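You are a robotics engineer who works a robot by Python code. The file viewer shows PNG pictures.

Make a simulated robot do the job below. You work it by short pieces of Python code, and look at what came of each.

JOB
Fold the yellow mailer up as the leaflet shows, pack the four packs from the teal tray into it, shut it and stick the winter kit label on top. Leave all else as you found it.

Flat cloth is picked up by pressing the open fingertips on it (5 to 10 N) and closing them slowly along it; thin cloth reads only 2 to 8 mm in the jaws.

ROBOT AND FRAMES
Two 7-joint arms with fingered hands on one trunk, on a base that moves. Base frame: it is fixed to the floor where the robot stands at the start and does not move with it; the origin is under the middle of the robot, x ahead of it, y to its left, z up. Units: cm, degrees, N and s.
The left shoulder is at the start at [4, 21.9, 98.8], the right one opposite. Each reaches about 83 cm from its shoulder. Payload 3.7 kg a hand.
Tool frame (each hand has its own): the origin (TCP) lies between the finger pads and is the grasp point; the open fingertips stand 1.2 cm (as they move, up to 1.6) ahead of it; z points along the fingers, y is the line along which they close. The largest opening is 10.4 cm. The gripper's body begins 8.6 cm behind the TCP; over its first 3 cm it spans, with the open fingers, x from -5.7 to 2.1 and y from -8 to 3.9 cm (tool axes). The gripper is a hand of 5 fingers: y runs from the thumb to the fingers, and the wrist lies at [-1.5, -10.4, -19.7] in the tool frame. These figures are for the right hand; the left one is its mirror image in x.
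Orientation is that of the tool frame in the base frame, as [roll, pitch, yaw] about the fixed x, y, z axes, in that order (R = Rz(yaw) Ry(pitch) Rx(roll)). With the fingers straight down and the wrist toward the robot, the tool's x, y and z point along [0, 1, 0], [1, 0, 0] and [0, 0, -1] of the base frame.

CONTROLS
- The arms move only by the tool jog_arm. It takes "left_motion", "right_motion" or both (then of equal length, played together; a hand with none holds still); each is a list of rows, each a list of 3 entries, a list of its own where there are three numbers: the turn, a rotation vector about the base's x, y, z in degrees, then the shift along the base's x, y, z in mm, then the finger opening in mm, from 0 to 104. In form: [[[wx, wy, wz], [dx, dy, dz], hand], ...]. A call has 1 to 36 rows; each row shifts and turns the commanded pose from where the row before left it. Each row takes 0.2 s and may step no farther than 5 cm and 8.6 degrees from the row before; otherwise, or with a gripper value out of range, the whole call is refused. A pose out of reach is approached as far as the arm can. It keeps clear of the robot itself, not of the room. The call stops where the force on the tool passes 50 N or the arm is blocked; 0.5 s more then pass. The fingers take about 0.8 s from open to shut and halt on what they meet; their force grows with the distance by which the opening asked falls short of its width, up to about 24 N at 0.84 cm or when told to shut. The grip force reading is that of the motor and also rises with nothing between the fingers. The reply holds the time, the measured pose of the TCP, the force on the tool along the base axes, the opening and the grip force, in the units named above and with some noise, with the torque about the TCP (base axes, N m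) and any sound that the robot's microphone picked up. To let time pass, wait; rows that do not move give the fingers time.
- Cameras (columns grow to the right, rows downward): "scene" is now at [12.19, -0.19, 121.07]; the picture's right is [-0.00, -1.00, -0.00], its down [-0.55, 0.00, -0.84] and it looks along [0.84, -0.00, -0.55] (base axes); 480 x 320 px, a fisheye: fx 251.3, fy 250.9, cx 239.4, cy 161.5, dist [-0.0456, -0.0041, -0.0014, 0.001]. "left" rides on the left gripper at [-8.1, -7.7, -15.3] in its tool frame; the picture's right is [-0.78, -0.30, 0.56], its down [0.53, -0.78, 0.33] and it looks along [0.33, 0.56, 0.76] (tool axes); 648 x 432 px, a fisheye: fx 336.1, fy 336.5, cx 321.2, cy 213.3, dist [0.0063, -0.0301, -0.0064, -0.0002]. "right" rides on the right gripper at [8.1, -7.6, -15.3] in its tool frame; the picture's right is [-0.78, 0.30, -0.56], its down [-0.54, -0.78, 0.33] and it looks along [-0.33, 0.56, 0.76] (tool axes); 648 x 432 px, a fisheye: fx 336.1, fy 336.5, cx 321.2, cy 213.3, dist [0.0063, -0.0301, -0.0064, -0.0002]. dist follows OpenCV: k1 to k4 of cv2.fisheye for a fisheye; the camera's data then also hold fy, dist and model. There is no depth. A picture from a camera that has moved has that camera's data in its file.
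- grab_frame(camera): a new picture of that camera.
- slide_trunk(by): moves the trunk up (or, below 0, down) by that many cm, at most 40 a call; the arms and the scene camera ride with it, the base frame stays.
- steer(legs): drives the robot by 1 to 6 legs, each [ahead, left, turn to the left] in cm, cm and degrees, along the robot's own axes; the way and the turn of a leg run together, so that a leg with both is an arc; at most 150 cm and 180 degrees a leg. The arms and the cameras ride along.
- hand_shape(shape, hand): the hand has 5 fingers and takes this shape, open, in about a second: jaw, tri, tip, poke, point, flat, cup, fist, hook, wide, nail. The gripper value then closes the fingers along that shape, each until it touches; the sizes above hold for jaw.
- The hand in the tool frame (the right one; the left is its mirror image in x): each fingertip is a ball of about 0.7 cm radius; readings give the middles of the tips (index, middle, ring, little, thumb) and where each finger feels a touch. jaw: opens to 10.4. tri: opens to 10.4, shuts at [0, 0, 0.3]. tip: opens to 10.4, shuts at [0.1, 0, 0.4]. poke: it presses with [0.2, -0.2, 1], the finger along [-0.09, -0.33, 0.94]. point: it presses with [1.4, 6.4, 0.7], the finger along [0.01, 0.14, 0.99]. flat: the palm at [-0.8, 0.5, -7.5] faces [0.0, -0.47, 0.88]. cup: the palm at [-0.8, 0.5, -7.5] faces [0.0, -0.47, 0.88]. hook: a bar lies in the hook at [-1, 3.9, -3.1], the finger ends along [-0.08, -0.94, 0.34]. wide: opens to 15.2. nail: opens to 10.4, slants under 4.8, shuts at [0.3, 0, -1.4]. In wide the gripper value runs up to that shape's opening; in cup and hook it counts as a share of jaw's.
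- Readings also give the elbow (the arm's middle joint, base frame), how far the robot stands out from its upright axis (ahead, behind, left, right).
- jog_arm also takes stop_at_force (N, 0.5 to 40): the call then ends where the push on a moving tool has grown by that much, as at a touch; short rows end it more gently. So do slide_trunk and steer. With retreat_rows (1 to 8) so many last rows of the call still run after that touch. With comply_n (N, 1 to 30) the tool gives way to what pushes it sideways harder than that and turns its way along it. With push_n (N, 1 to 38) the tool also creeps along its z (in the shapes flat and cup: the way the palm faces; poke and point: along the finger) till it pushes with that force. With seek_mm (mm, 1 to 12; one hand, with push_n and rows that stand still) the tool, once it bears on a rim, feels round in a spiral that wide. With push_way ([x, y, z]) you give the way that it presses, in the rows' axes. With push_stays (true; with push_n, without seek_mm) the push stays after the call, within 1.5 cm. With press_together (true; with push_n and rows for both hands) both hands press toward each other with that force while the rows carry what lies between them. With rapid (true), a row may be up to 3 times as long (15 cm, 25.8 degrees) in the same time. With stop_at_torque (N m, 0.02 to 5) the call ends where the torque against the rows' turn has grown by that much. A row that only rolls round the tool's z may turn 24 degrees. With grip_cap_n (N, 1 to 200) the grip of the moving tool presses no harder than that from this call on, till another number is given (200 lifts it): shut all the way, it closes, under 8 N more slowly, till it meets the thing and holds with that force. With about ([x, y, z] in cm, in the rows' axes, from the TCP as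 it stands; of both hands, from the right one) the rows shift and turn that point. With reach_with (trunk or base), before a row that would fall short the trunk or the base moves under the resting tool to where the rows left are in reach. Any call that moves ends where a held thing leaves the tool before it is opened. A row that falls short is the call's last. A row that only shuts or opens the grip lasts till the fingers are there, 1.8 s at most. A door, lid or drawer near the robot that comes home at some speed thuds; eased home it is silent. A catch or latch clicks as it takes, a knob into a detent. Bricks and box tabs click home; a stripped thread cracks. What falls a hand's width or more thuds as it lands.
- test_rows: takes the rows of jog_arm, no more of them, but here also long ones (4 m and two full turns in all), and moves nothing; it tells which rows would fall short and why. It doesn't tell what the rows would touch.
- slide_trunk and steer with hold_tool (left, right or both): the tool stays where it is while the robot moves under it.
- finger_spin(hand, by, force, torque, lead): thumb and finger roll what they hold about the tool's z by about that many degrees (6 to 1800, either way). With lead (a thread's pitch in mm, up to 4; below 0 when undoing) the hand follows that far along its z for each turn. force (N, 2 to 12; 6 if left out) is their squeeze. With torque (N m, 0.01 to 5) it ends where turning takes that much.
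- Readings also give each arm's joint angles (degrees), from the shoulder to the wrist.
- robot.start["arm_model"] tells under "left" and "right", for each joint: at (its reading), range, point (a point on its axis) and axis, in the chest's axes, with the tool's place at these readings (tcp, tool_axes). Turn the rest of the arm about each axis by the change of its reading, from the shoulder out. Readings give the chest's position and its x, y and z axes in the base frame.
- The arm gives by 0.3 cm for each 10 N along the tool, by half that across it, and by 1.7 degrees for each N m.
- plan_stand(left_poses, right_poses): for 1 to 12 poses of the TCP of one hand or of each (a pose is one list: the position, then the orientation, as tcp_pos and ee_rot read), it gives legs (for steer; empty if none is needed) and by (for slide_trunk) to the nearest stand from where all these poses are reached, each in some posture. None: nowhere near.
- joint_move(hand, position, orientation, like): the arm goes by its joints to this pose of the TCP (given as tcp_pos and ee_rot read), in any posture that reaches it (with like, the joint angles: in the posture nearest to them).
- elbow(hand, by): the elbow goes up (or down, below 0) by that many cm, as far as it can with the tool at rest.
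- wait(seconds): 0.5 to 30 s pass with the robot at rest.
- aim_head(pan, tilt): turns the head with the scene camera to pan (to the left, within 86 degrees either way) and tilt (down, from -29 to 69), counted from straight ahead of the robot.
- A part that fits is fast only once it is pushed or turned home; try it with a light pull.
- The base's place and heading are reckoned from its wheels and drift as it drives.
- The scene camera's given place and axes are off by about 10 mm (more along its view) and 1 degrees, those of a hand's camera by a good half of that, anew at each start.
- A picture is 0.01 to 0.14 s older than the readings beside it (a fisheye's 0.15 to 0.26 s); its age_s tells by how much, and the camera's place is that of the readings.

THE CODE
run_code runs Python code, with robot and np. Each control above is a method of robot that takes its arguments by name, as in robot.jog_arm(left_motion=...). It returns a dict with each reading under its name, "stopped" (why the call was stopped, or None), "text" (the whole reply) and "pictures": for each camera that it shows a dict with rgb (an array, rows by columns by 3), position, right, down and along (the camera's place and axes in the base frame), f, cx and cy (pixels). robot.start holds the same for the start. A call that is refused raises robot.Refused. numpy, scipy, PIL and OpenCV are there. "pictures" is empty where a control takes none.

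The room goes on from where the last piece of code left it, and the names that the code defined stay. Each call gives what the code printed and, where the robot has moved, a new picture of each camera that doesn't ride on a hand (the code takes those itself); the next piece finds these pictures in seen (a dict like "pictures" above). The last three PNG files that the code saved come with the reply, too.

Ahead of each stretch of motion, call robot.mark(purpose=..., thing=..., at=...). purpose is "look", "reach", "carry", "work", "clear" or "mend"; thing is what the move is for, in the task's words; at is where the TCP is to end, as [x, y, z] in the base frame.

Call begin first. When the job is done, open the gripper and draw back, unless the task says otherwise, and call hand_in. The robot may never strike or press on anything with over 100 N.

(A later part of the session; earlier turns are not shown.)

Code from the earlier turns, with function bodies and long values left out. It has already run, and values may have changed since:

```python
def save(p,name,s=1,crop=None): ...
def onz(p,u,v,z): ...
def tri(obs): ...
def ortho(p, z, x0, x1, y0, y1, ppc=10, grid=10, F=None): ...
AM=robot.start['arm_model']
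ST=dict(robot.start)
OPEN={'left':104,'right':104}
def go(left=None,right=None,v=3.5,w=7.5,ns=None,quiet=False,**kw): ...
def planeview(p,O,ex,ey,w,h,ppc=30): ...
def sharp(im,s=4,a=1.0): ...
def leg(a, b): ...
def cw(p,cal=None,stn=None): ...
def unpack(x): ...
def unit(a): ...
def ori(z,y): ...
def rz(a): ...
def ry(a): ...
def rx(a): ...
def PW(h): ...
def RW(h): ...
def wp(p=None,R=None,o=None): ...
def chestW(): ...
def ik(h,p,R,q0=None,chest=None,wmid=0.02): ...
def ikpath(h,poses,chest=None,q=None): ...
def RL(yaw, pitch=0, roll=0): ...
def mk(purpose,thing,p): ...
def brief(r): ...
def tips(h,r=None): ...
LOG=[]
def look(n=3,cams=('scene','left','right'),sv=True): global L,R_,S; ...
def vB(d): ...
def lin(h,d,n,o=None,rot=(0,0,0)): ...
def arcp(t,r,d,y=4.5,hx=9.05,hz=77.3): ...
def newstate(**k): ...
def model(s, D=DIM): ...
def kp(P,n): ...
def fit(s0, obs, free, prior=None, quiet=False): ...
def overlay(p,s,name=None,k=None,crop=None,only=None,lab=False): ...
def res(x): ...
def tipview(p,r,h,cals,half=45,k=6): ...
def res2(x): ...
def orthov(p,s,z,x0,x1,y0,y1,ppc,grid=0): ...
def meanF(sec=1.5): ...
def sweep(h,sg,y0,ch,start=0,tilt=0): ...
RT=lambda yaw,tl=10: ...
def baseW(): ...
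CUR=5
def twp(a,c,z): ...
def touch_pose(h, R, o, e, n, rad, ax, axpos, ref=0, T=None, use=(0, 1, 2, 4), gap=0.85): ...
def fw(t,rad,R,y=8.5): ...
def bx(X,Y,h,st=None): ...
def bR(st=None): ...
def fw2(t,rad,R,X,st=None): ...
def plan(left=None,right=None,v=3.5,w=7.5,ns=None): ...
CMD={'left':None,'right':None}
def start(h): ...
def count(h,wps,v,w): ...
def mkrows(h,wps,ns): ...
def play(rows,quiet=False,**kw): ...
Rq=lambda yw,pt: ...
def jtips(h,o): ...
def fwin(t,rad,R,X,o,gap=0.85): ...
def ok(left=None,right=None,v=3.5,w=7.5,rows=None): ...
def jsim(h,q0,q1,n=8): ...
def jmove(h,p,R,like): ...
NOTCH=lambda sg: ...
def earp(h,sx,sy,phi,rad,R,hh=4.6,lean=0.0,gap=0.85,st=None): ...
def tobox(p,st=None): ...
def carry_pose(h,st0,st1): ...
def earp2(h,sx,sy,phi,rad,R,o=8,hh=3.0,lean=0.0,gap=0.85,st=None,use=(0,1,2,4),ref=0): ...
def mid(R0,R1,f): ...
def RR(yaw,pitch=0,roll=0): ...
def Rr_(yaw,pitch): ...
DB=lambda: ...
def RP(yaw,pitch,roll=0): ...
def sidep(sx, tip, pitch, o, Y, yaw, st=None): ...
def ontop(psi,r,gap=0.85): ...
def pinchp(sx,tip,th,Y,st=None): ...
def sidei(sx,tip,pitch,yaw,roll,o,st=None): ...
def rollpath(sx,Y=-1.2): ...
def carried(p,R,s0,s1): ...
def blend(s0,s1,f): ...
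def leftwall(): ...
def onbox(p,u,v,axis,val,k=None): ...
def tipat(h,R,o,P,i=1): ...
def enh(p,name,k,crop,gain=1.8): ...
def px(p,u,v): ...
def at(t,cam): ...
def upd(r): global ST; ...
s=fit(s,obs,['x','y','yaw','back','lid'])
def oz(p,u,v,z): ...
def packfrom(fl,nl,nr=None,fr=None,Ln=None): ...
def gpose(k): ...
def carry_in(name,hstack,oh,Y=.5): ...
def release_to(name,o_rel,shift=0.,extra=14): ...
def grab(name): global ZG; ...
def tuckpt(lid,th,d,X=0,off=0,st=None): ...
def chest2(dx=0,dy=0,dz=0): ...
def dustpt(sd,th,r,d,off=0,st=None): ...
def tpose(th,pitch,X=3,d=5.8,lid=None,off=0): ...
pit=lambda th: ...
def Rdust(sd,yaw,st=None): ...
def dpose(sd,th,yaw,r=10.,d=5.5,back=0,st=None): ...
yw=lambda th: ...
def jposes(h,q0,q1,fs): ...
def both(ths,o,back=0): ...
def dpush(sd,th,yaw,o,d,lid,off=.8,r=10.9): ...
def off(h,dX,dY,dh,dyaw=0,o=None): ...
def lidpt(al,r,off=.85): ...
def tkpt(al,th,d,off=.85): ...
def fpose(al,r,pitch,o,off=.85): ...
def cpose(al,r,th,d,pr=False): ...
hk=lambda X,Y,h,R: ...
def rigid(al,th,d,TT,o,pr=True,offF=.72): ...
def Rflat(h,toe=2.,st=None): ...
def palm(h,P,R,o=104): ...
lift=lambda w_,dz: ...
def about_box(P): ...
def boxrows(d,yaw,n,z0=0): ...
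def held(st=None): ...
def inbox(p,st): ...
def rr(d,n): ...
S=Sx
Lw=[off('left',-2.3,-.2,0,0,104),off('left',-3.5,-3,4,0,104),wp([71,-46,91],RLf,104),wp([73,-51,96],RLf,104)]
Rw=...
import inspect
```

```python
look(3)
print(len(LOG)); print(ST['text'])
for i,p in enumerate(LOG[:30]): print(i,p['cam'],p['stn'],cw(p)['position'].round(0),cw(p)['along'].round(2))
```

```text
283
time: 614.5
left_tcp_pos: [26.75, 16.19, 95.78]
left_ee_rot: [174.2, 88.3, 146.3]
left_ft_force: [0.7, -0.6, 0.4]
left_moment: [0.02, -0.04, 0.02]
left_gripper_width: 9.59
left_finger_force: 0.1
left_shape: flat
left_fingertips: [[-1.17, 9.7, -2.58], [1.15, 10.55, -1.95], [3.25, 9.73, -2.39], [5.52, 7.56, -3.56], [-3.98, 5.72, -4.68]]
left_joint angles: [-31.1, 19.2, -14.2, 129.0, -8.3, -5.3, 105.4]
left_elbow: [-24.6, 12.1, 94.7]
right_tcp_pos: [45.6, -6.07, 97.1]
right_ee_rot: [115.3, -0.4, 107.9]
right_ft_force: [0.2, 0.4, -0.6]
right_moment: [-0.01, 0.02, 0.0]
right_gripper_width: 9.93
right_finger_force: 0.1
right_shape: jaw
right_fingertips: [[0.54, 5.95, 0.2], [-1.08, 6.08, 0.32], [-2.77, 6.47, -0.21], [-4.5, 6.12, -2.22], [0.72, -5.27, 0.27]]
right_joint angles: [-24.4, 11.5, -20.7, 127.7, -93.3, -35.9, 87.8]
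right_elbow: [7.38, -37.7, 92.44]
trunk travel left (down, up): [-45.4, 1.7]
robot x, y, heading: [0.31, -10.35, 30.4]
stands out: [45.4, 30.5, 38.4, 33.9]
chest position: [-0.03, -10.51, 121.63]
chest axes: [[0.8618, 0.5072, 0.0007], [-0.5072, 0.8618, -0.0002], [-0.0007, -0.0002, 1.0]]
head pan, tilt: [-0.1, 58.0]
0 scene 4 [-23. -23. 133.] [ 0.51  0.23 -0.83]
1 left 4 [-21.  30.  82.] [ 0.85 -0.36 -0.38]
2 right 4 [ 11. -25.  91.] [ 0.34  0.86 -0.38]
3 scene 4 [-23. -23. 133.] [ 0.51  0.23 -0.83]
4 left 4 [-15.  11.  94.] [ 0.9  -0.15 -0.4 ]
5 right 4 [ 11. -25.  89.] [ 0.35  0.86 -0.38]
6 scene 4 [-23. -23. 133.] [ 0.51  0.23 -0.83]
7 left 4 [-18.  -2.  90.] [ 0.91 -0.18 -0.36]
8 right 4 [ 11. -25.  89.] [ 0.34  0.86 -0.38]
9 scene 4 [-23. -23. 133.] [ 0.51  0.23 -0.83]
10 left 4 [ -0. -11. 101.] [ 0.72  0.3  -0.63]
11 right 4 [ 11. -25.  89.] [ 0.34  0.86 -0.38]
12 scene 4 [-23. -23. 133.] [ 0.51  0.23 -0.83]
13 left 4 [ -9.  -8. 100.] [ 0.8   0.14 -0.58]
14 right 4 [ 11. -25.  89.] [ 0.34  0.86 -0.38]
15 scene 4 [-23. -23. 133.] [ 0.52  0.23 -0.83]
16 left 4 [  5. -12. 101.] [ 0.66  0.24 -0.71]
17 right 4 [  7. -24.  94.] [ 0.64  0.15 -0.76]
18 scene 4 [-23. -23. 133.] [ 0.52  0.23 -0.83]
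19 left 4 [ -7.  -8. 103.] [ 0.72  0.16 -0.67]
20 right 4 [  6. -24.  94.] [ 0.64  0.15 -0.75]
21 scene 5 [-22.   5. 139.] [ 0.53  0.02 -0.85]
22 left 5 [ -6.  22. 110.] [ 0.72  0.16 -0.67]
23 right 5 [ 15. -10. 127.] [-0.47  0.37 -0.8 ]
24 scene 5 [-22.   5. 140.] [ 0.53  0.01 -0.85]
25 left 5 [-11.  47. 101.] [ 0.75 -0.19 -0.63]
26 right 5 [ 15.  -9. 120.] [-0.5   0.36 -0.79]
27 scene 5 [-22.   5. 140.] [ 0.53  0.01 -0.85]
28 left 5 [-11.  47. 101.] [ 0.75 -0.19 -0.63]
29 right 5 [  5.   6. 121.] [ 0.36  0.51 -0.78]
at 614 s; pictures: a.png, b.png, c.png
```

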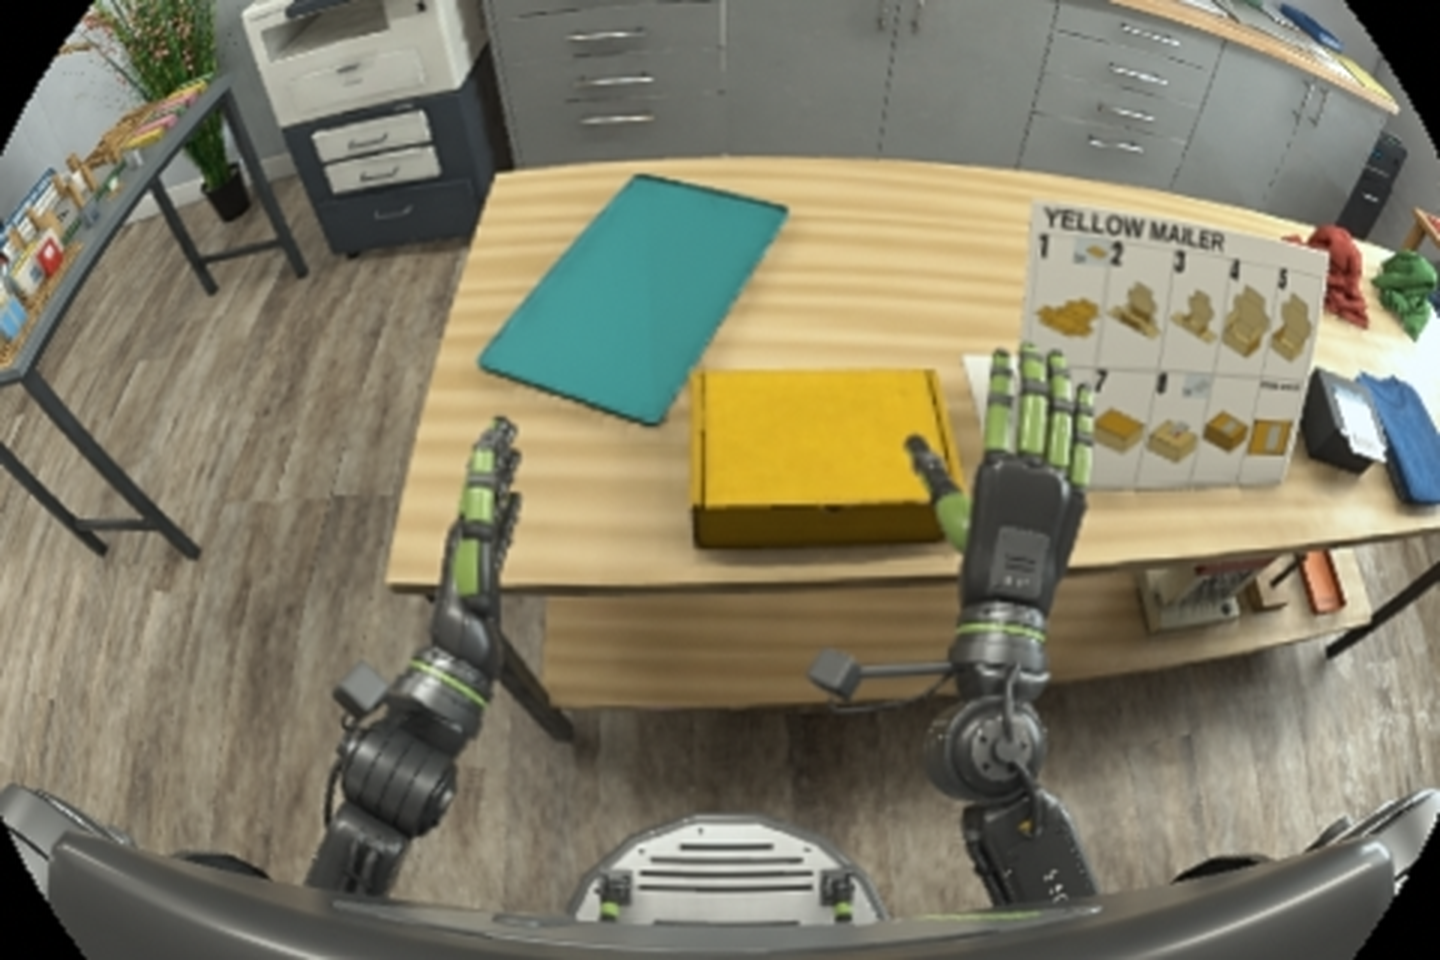

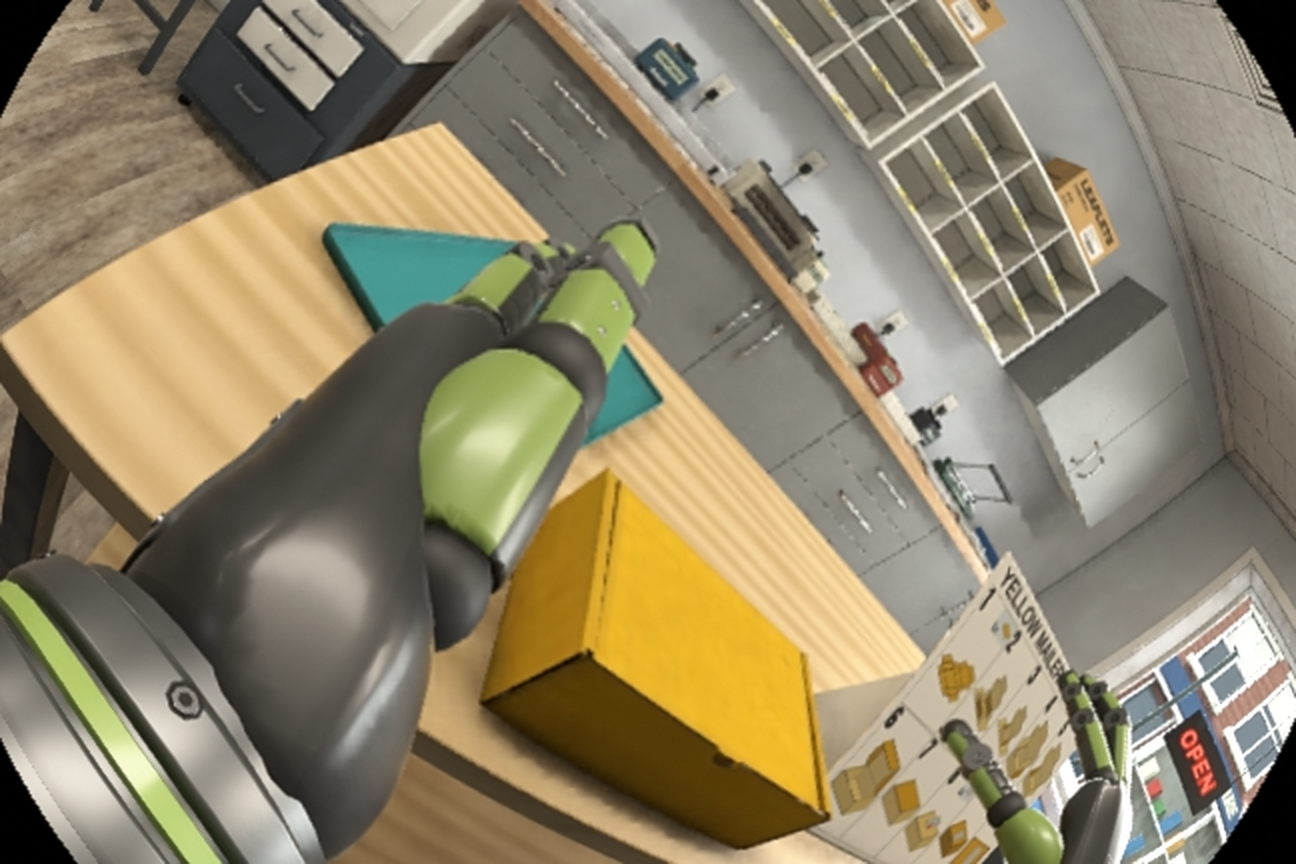

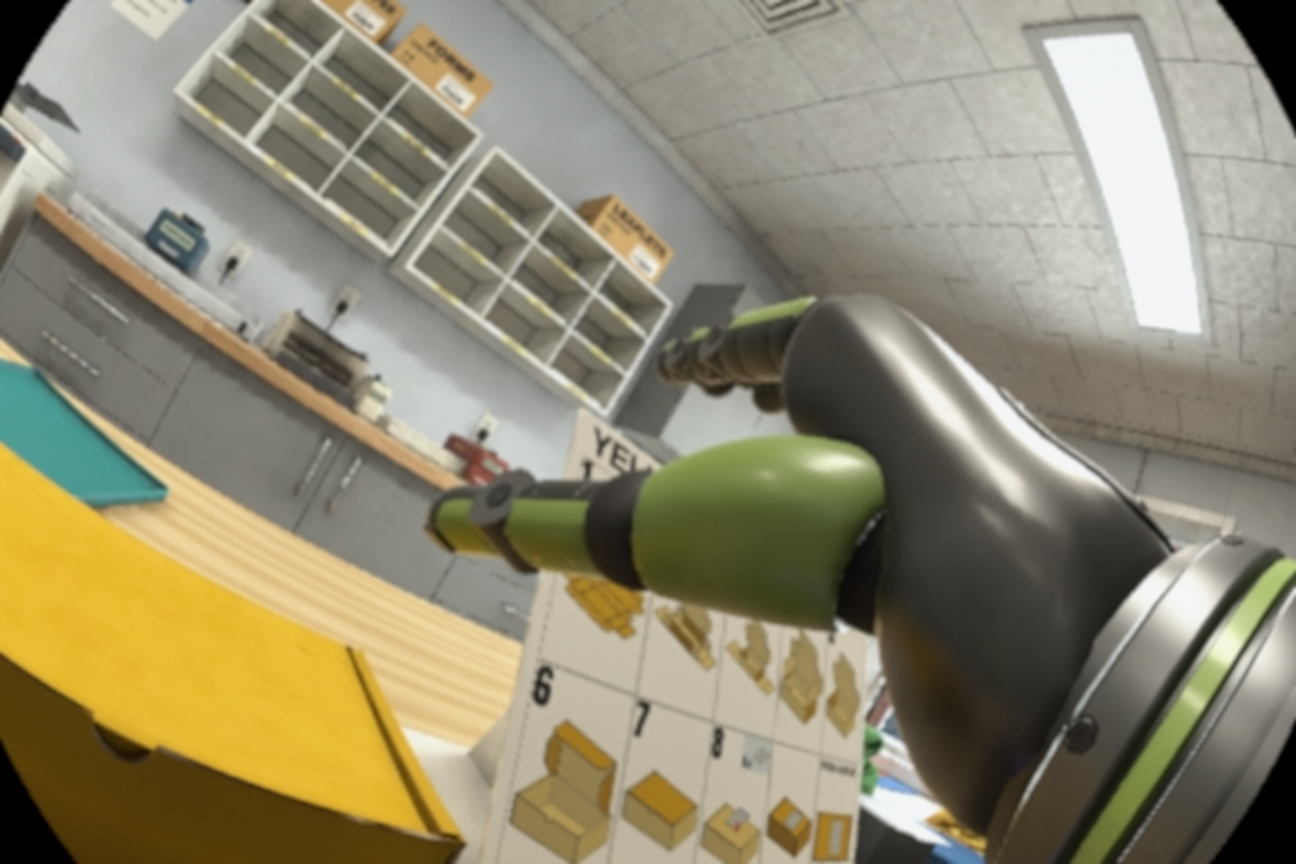

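```python
def chestAt(x,y,hd,z=121.6):
    c0,C0=chestW(); b=np.array(baseW()); d=rz(-b[2]).apply(c0-[b[0],b[1],0]); 
    c=np.array([x,y,0])+rz(hd).apply(d); c[2]=z
    return c,rz(hd-b[2]).as_matrix()@C0
print(baseW(),CUR)
for st_ in [(110,2,180),(112,8,180),(112,0,172),(114,-8,175)]:
    print(st_)
    ch=chestAt(*st_)
    ikpath('right',[([72,36.5,88],RP(161,15)),([62.5,40,86.5],RP(161,15)),([62.5,40,86.5],RP(161,0)),([62,40,97],RP(161,15))],ch)
    ikpath('right',[([65,-30,88],RP(180,35))],ch)
```

```text
(np.float64(109.294485497743), np.float64(-42.54818215460615), 178.5) 5
(110, 2, 180)
[72.  36.5 88. ] [ -21.   43.  -31.  102. -104.  -74.  132.] err 0.00 elbow [113.  45.  99.] wrist [93. 31. 83.]
[62.5 40.  86.5] [ -3.  43. -38.  86. -97. -69. 138.] err 0.00 elbow [106.  45.  98.] wrist [84. 34. 82.]
[62.5 40.  86.5] [   6.   37.  -46.   67. -108.  -85.  150.] err 0.00 elbow [102.  42.  96.] wrist [82. 35. 76.]
[62 40 97] [ -7.  53. -29. 108. -84. -64. 122.] err 0.00 elbow [107.  48. 102.] wrist [83. 34. 92.]
[ 65 -30  88] [ 33. -23. -90.  58. -59. -77.  99.] err 7.75 elbow [91. 10. 98.] wrist [ 87. -19.  92.]
(112, 8, 180)
[72.  36.5 88. ] [ -16.   35.  -36.  102. -106.  -72.  124.] err 0.00 elbow [114.  47.  96.] wrist [93. 31. 83.]
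[62.5 40.  86.5] [  2.  36. -41.  86. -98. -68. 130.] err 0.00 elbow [106.  47.  95.] wrist [84. 34. 82.]
[62.5 40.  86.5] [  10.   31.  -49.   67. -109.  -85.  143.] err 0.00 elbow [102.  45.  94.] wrist [82. 35. 76.]
[62 40 97] [ -0.  43. -33. 108. -85. -62. 113.] err 0.00 elbow [107.  51.  98.] wrist [83. 34. 92.]
[ 65 -30  88] [ 37. -23. -90.  58. -55. -71. 100.] err 12.78 elbow [91. 16. 99.] wrist [ 88. -13.  93.]
(112, 0, 172)
[72.  36.5 88. ] [  -8.   42.  -39.   96. -103.  -67.  134.] err 0.00 elbow [116.  42.  97.] wrist [93. 31. 83.]
[62.5 40.  86.5] [ 13.  40. -50.  76. -97. -65. 142.] err 0.00 elbow [107.  42.  97.] wrist [84. 34. 82.]
[62.5 40.  86.5] [  22.   32.  -60.   55. -105.  -84.  155.] err 0.00 elbow [103.  39.  96.] wrist [82. 35. 76.]
[62 40 97] [ 13.  49. -44.  99. -83. -58. 125.] err 0.00 elbow [109.  46. 101.] wrist [83. 34. 92.]
[ 65 -30  88] [ 31. -23. -90.  60. -62. -70.  98.] err 8.63 elbow [95. 10. 97.] wrist [ 88. -18.  92.]
(114, -8, 175)
[72.  36.5 88. ] [  -9.   49.  -32.   89. -101.  -65.  146.] err 0.00 elbow [116.  37. 100.] wrist [93. 31. 83.]
[62.5 40.  86.5] [ 16.  46. -50.  66. -96. -64. 155.] err 0.00 elbow [106.  36. 100.] wrist [84. 34. 82.]
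[62.5 40.  86.5] [  26.   35.  -62.   39. -101.  -85.  170.] err 0.00 elbow [101.  32.  98.] wrist [82. 35. 76.]
[62 40 97] [ 14.  58. -44.  89. -83. -58. 140.] err 0.00 elbow [109.  41. 105.] wrist [83. 34. 92.]
[ 65 -30  88] [ 35. -23. -90.  54. -59. -76. 102.] err 1.90 elbow [95.  1. 98.] wrist [ 87. -26.  91.]
at 614 s; pictures: none, as the robot has not moved
```

```python
print(AM['right']['range'],AM['left']['range'])
for st_ in [(114,8,180,121.6),(114,8,180,112),(116,8,178,112)]:
    print(st_)
    ch=chestAt(*st_)
    ikpath('right',[([72,36.5,88],RP(161,15)),([62.5,40,86.5],RP(161,15)),([62.5,40,86.5],RP(161,5)),([62,40,97],RP(161,15))],ch)
```

```text
[[-66.0, 170.0], [-23.0, 147.0], [-147.0, 147.0], [2.0, 144.0], [-164.0, 164.0], [-115.0, 115.0], [-172.0, 172.0]] [[-66.0, 170.0], [-23.0, 147.0], [-147.0, 147.0], [2.0, 144.0], [-164.0, 164.0], [-115.0, 115.0], [-172.0, 172.0]]
(114, 8, 180, 121.6)
[72.  36.5 88. ] [ -13.   34.  -36.  100. -105.  -70.  124.] err 0.00 elbow [115.  47.  95.] wrist [93. 31. 83.]
[62.5 40.  86.5] [  5.  35. -41.  82. -98. -67. 131.] err 0.00 elbow [106.  47.  95.] wrist [84. 34. 82.]
[62.5 40.  86.5] [  11.   32.  -49.   70. -104.  -79.  140.] err 0.00 elbow [104.  45.  95.] wrist [82. 35. 78.]
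[62 40 97] [  3.  41. -34. 104. -85. -61. 113.] err 0.00 elbow [107.  50.  97.] wrist [83. 34. 92.]
(114, 8, 180, 112)
[72.  36.5 88. ] [-19.  35. -24. 120. -97. -59. 108.] err 0.00 elbow [117.  47.  86.] wrist [93. 31. 83.]
[62.5 40.  86.5] [ -1.  36. -27. 104. -90. -55. 114.] err 0.00 elbow [109.  48.  86.] wrist [84. 34. 82.]
[62.5 40.  86.5] [   5.   39.  -37.   94. -100.  -68.  125.] err 0.00 elbow [107.  49.  87.] wrist [82. 35. 78.]
[62 40 97] [  3.  43. -23. 120. -69. -55.  93.] err 0.00 elbow [107.  51.  88.] wrist [83. 34. 92.]
(116, 8, 178, 112)
[72.  36.5 88. ] [-13.  32. -26. 117. -96. -55. 107.] err 0.00 elbow [118.  46.  85.] wrist [93. 31. 83.]
[62.5 40.  86.5] [  5.  34. -30.  99. -90. -53. 114.] err 0.00 elbow [110.  47.  85.] wrist [84. 34. 82.]
[62.5 40.  86.5] [ 11.  36. -41.  89. -99. -66. 126.] err 0.00 elbow [107.  48.  87.] wrist [82. 35. 78.]
[62 40 97] [ 11.  41. -28. 114. -68. -53.  93.] err 0.00 elbow [108.  50.  88.] wrist [83. 34. 92.]
at 614 s; pictures: none, as the robot has not moved
```

```python
mk('reach','winter kit label on its dispenser',np.array([73.,28.,97.]))
l=leg(np.array(baseW()),np.array([114,8,180.])); print(l)
r=upd(robot.steer(legs=[l])); CMD['left']=None; CMD['right']=None; brief(r); print(baseW())
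_=look(4)
```

```text
[-4.04, -50.61, 1.5]
t=617.7 stopped=None
 l p=[78.09 -2.37 95.74] z=[-0.52  0.85 -0.03] y=[-0.85 -0.52  0.  ] F=[-0.1 -0.7 -0.4] w=9.59 g=0.1 q=[-31  19 -14 129  -8  -5 105] el=[124. -25.  95.]
 r p=[73.27 26.34 97.05] z=[-0.88  0.2  -0.43] y=[-0.42  0.1   0.9 ] F=[-0.4  0.5  0.1] w=9.78 g=0.1 q=[-24  11 -21 128 -93 -36  88] el=[122.  34.  93.]
(np.float64(114.25233472790688), np.float64(7.465361321246102), 179.89999999999998)
at 619 s; pictures: scene, a.png, b.png, c.png
```

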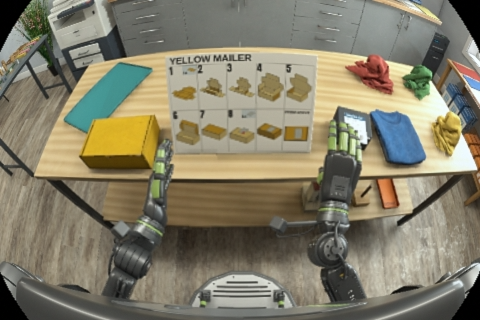

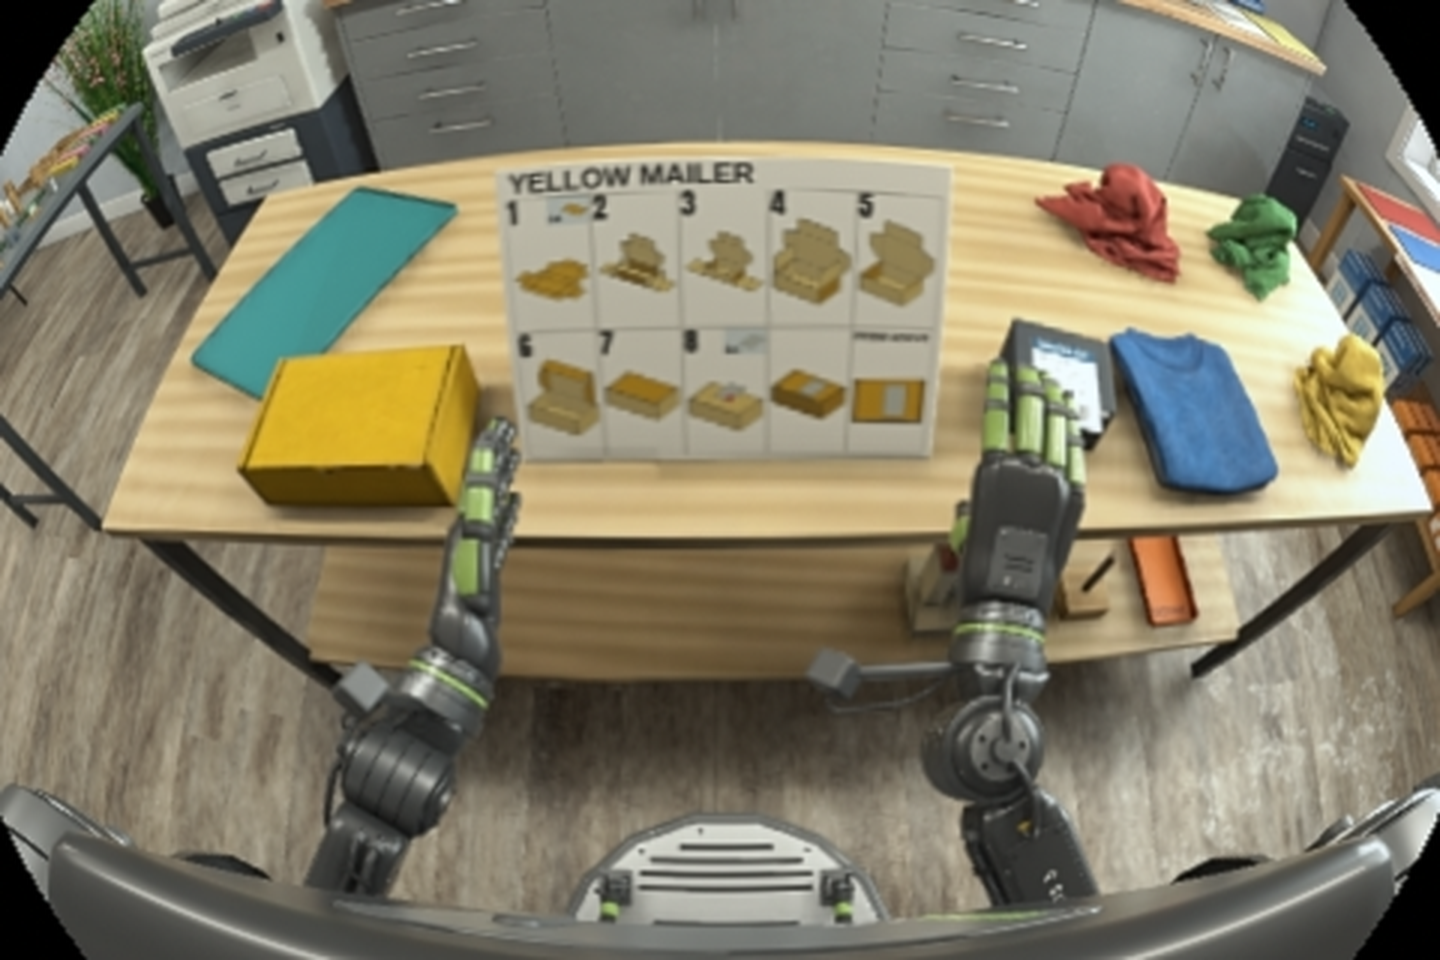

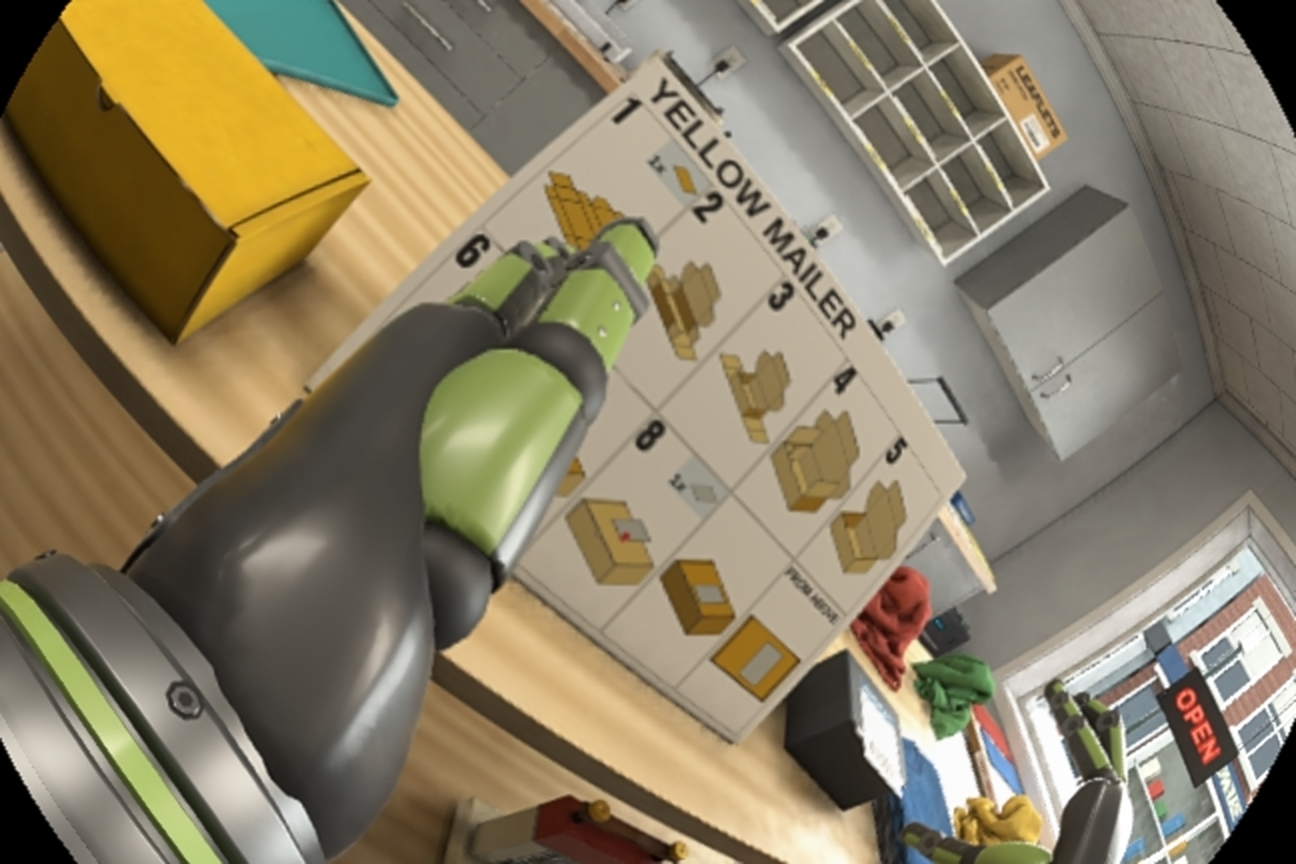

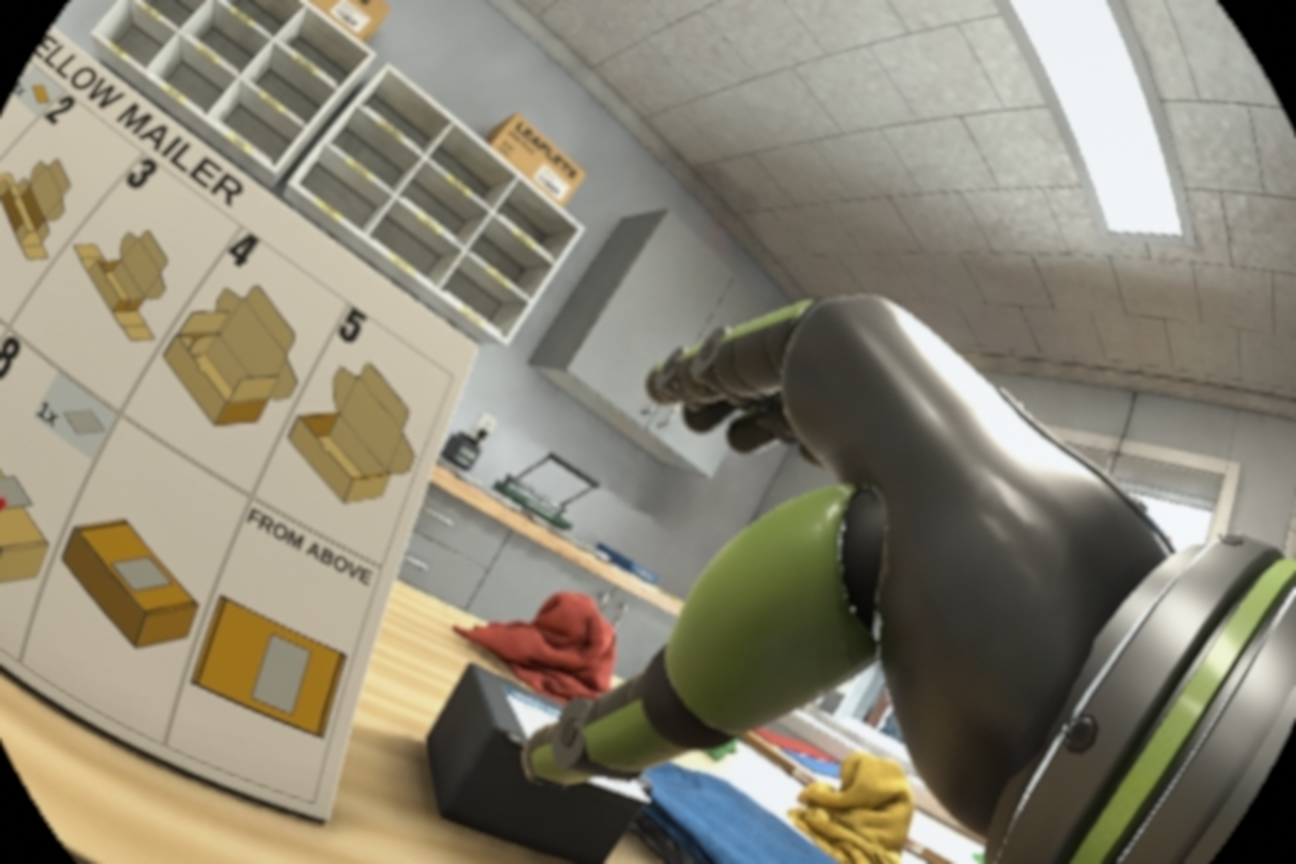

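```python
S1,L1,R1=S,L,R_
# leaflet corners
br=tri([px(S1,932,457),px(L1,734,743),px(R1,326,822)]); tr=tri([px(S1,951,166),px(L1,966,477),px(R1,478,345)]); tl=tri([px(S1,497,169),px(L1,660,52)])
print(br,tr,tl)
ex=(tr[0]-tl[0]); W_=np.linalg.norm(ex); ex/=W_; ey=tr[0]-br[0]; H_=np.linalg.norm(ey); ey/=H_; print(W_,H_,ex@ey)
O=br[0]-ex*26
a=planeview(cw(R1),O,ex,ey,27,15,45); b=planeview(cw(L1),O,ex,ey,27,15,45)
save(np.vstack([sharp(a,3),sharp(b,3)]),'a.png')
enh(L1,'b.png',8,(380,305,480,415),1.1)
enh(S1,'c.png',10,(320,95,400,165),1.0)
```

```text
(array([60.  , 29.17, 76.51]), [array([-0.9, -0.7]), array([-0.9,  1.4]), array([ 2.8, -0.2])]) (array([ 45.89,  28.54, 103.53]), [array([-0.7, -0.3]), array([0.1, 0.4]), array([0.9, 0.6])]) (array([ 46.12, -13.41, 103.92]), [array([-1.3, -0.3]), array([0.7, 2.6])])
41.95244331382858 30.48884058143241 -0.026363452048322418
at 619 s; pictures: a.png, b.png, c.png
```

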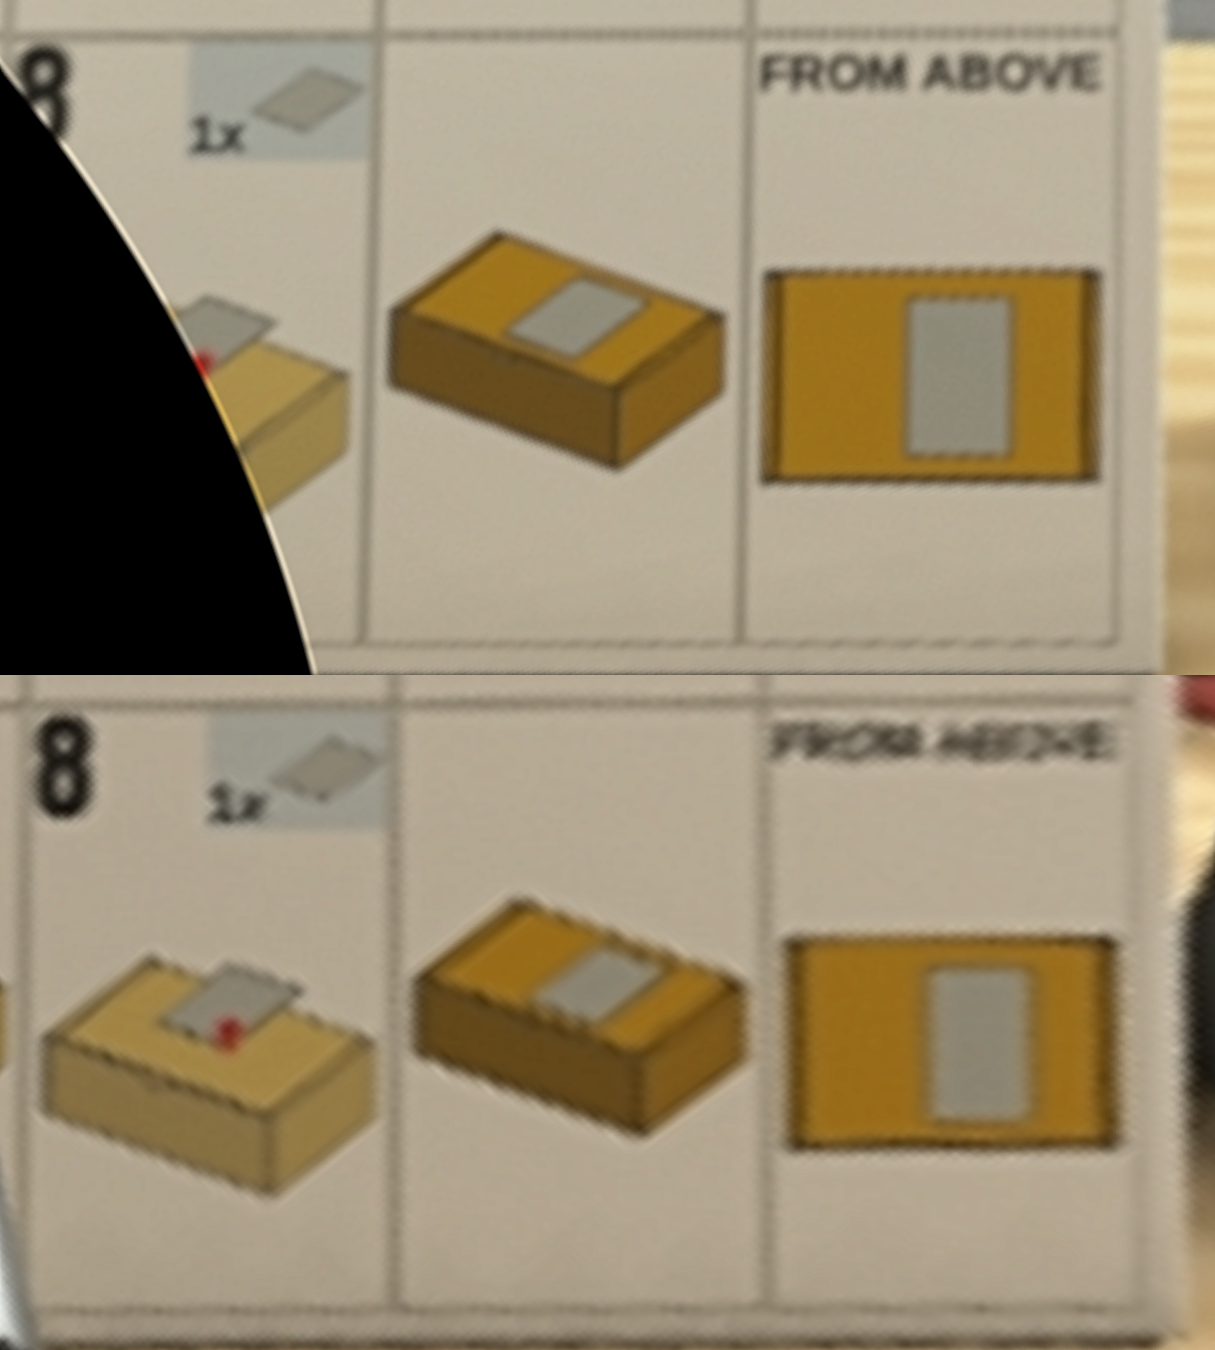

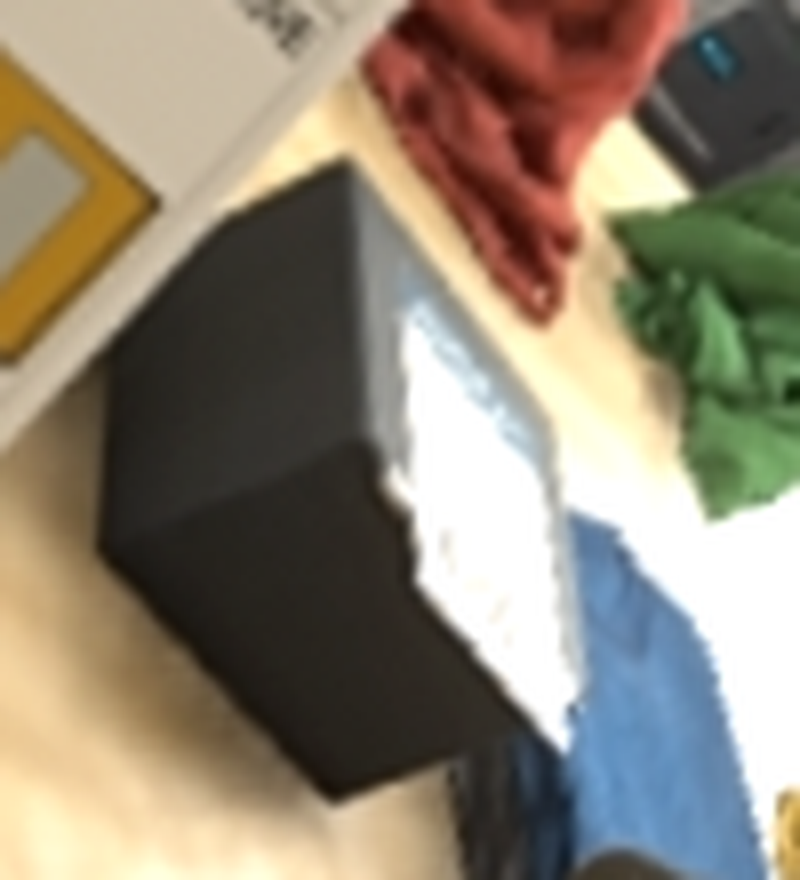

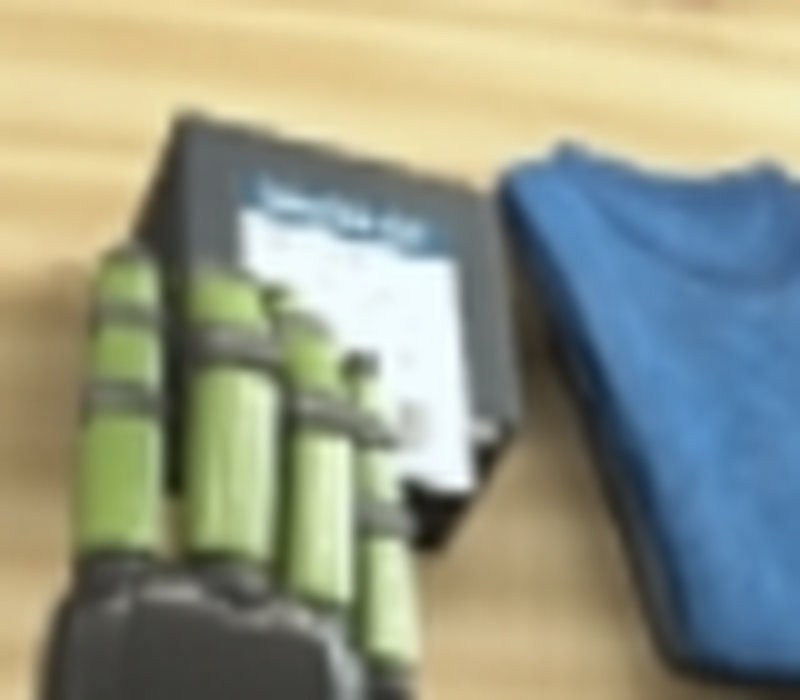

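```python
def cp(p,crop,k,u,v): return (cw(p),crop[0]+(u+.5)/k-.5,crop[1]+(v+.5)/k-.5)
cL=(380,305);cS=(320,95)
print('top far-left',tri([cp(L1,cL,8,348,155),cp(S1,cS,10,182,117),px(R1,470,663)]))
print('bottom near-right',tri([cp(L1,cL,8,335,803),cp(S1,cS,10,440,552)]))
print('label near-right',tri([cp(L1,cL,8,570,752),cp(S1,cS,10,473,493)]))
print('label far-left',tri([cp(L1,cL,8,405,262),cp(S1,cS,10,243,172)]))
print('top far-right',tri([cp(L1,cL,8,555,430),cp(S1,cS,10,497,197)]))
print('bottom near-left',np.round(onz(*cp(L1,cL,8,100,548),77),2),'near-right',np.round(onz(*cp(L1,cL,8,335,803),77),2))
enh(R1,'a.png',8,(200,320,340,432),1.2)
S0=[p for p in LOG if p['cam']=='scene'][-2]
enh(S0,'b.png',12,(420,110,480,170),1.0)
```

```text
top far-left (array([46.21, 40.1 , 83.96]), [array([-0.5,  1.4]), array([-0.6, -0.8]), array([ 1. , -0.1])])
bottom near-right (array([59.15, 49.24, 76.63]), [array([-0.1,  0.8]), array([-0.2, -0.5])])
label near-right (array([62.13, 46.24, 84.21]), [array([-0.2,  1.3]), array([-0.3, -0.8])])
label far-left (array([49.2 , 41.54, 84.41]), [array([-0.1,  1.1]), array([-0.3, -0.6])])
top far-right (array([49.09, 51.94, 83.92]), [array([-0.1,  1.1]), array([-0.3, -0.7])])
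bottom near-left [56.31 37.33 77.  ] near-right [59.35 48.53 77.  ]
at 619 s; pictures: a.png, b.png
```

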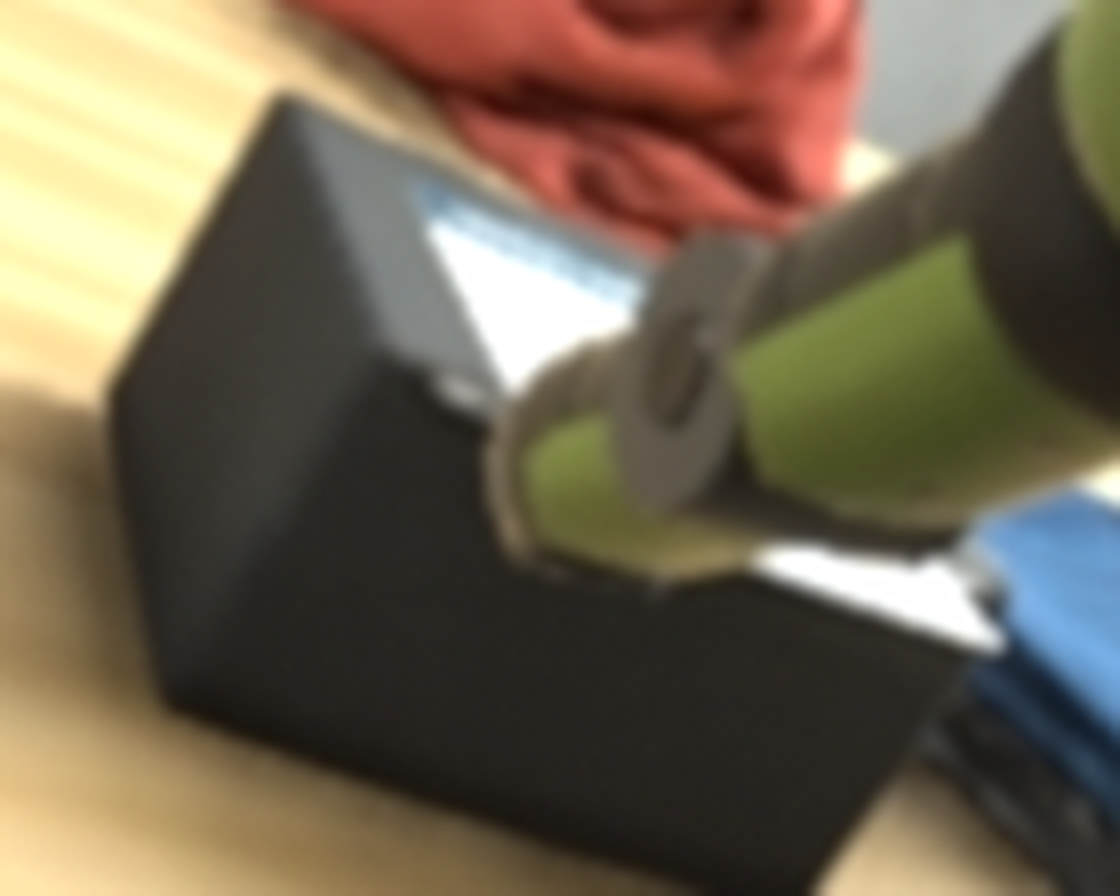

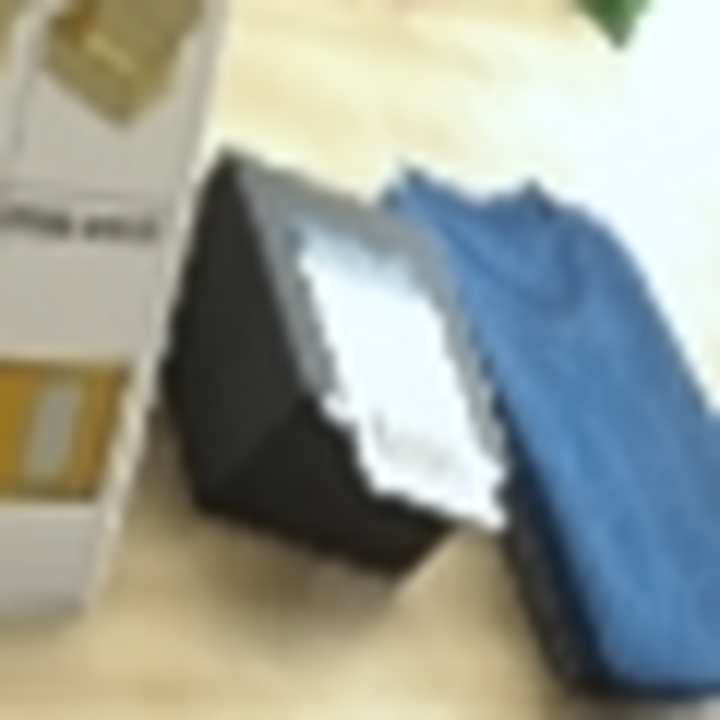

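```python
cR=(200,320);c0=(420,110)
print('near-right',tri([cp(L1,cL,8,570,752),cp(S1,cS,10,473,493),cp(R1,cR,8,1003,650),cp(S0,c0,12,503,528)]))
print('near-left',tri([cp(L1,cL,8,415,578),cp(S0,c0,12,368,488)]))
print('far-left',tri([cp(L1,cL,8,405,262),cp(S1,cS,10,243,172),cp(R1,cR,8,402,175),cp(S0,c0,12,280,215)]))
print('disp top near-left',tri([cp(L1,cL,8,372,443),cp(R1,cR,8,392,352),cp(S0,c0,12,312,388)]))
for p_,c_,k_,pts in [(L1,cL,8,[(415,578),(570,752)]),(S0,c0,12,[(368,488),(503,528)]),(S1,cS,10,[(243,172),(455,222),(473,493)])]:
    print([np.round(onz(*cp(p_,c_,k_,u,v),84.3),2) for u,v in pts])
HD=165.5; dl=rz(HD).apply([1,0,0]); E0=np.array([61.2,42.5,84.3])
Rg=RP(HD,12)
pre=E0-4.5*dl+[0,0,0.3]
wps=[wp(np.array([70.5,36,90.]),RP(HD,18),75),wp(pre,Rg,50)]
print(ok(right=wps+[wp(E0+0.8*dl,Rg,40)]))
ikpath('right',[(pre,Rg),(E0+.8*dl,Rg)])
```

```text
near-right (array([62.42, 46.13, 84.36]), [array([0.6, 2.1]), array([-0.1, -0.4]), array([ 2.2, -1.1]), array([-1. , -0.4])])
near-left (array([61.09, 37.78, 84.86]), [array([2.3, 2. ]), array([-1.1, -0.5])])
far-left (array([49.63, 41.21, 84.55]), [array([0.1, 1.7]), array([-0.8, -0. ]), array([ 2.8, -0.5]), array([-0.7, -0.6])])
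disp top near-left (array([57.16, 37.4 , 84.42]), [array([1.1, 1.4]), array([ 2.9, -1.7]), array([-1.4,  0. ])])
[array([60.15, 38.3 , 84.3 ]), array([61.87, 46.23, 84.3 ])]
[array([60.96, 39.23, 84.3 ]), array([62.58, 46.94, 84.3 ])]
[array([49.37, 41.65, 84.3 ]), array([51.1 , 49.41, 84.3 ]), array([62.51, 46.18, 84.3 ])]
True
[65.6 41.4 84.6] [   1.   36.  -38.   77. -108.  -68.  145.] err 0.00 elbow [109.  46.  95.] wrist [87. 37. 78.]
[60.4 42.7 84.3] [  15.   37.  -52.   66. -100.  -71.  148.] err 0.00 elbow [103.  47.  97.] wrist [82. 39. 78.]
at 621 s; pictures: scene
```

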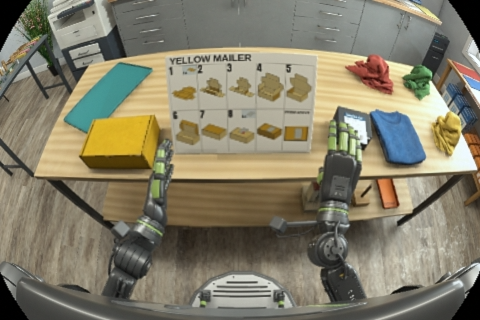

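```python
HD=166.3; dl=rz(HD).apply([1,0,0]); E0=np.array([61.45,42.4,84.4]); Rg=RP(HD,12)
pre=E0-4.0*dl+[0,0,0.3]
mk('reach','winter kit label on its dispenser',E0+0.8*dl)
wps=[wp(np.array([70.5,36,90.]),RP(HD,18),75),wp(pre,Rg,50)]
r=go(right=wps,v=3.0)
_=look(4); S2,L2,R2=S,L,R_
print(tips('right').round(2))
```

```text
t=623.0 stopped=None
 l p=[78.04 -2.08 95.69] z=[-0.52  0.85 -0.03] y=[-0.85 -0.52  0.  ] F=[ 0.2 -0.   0. ] w=9.59 g=0.0 q=[-31  19 -14 129  -8  -5 105] el=[124. -25.  95.]
 r p=[65.2  41.72 84.62] z=[-0.95  0.23 -0.21] y=[-0.2   0.06  0.98] F=[-0.  -0.4  0.6] w=5.31 g=5.5 q=[  -4   30  -25   77 -121  -60  150] el=[111.  44.  94.]
[[63.96 41.42 87.73]
 [64.46 43.05 87.7 ]
 [65.17 44.52 87.76]
 [66.65 45.79 88.27]
 [65.64 41.59 81.23]]
at 623 s; pictures: scene, a.png, b.png, c.png
```

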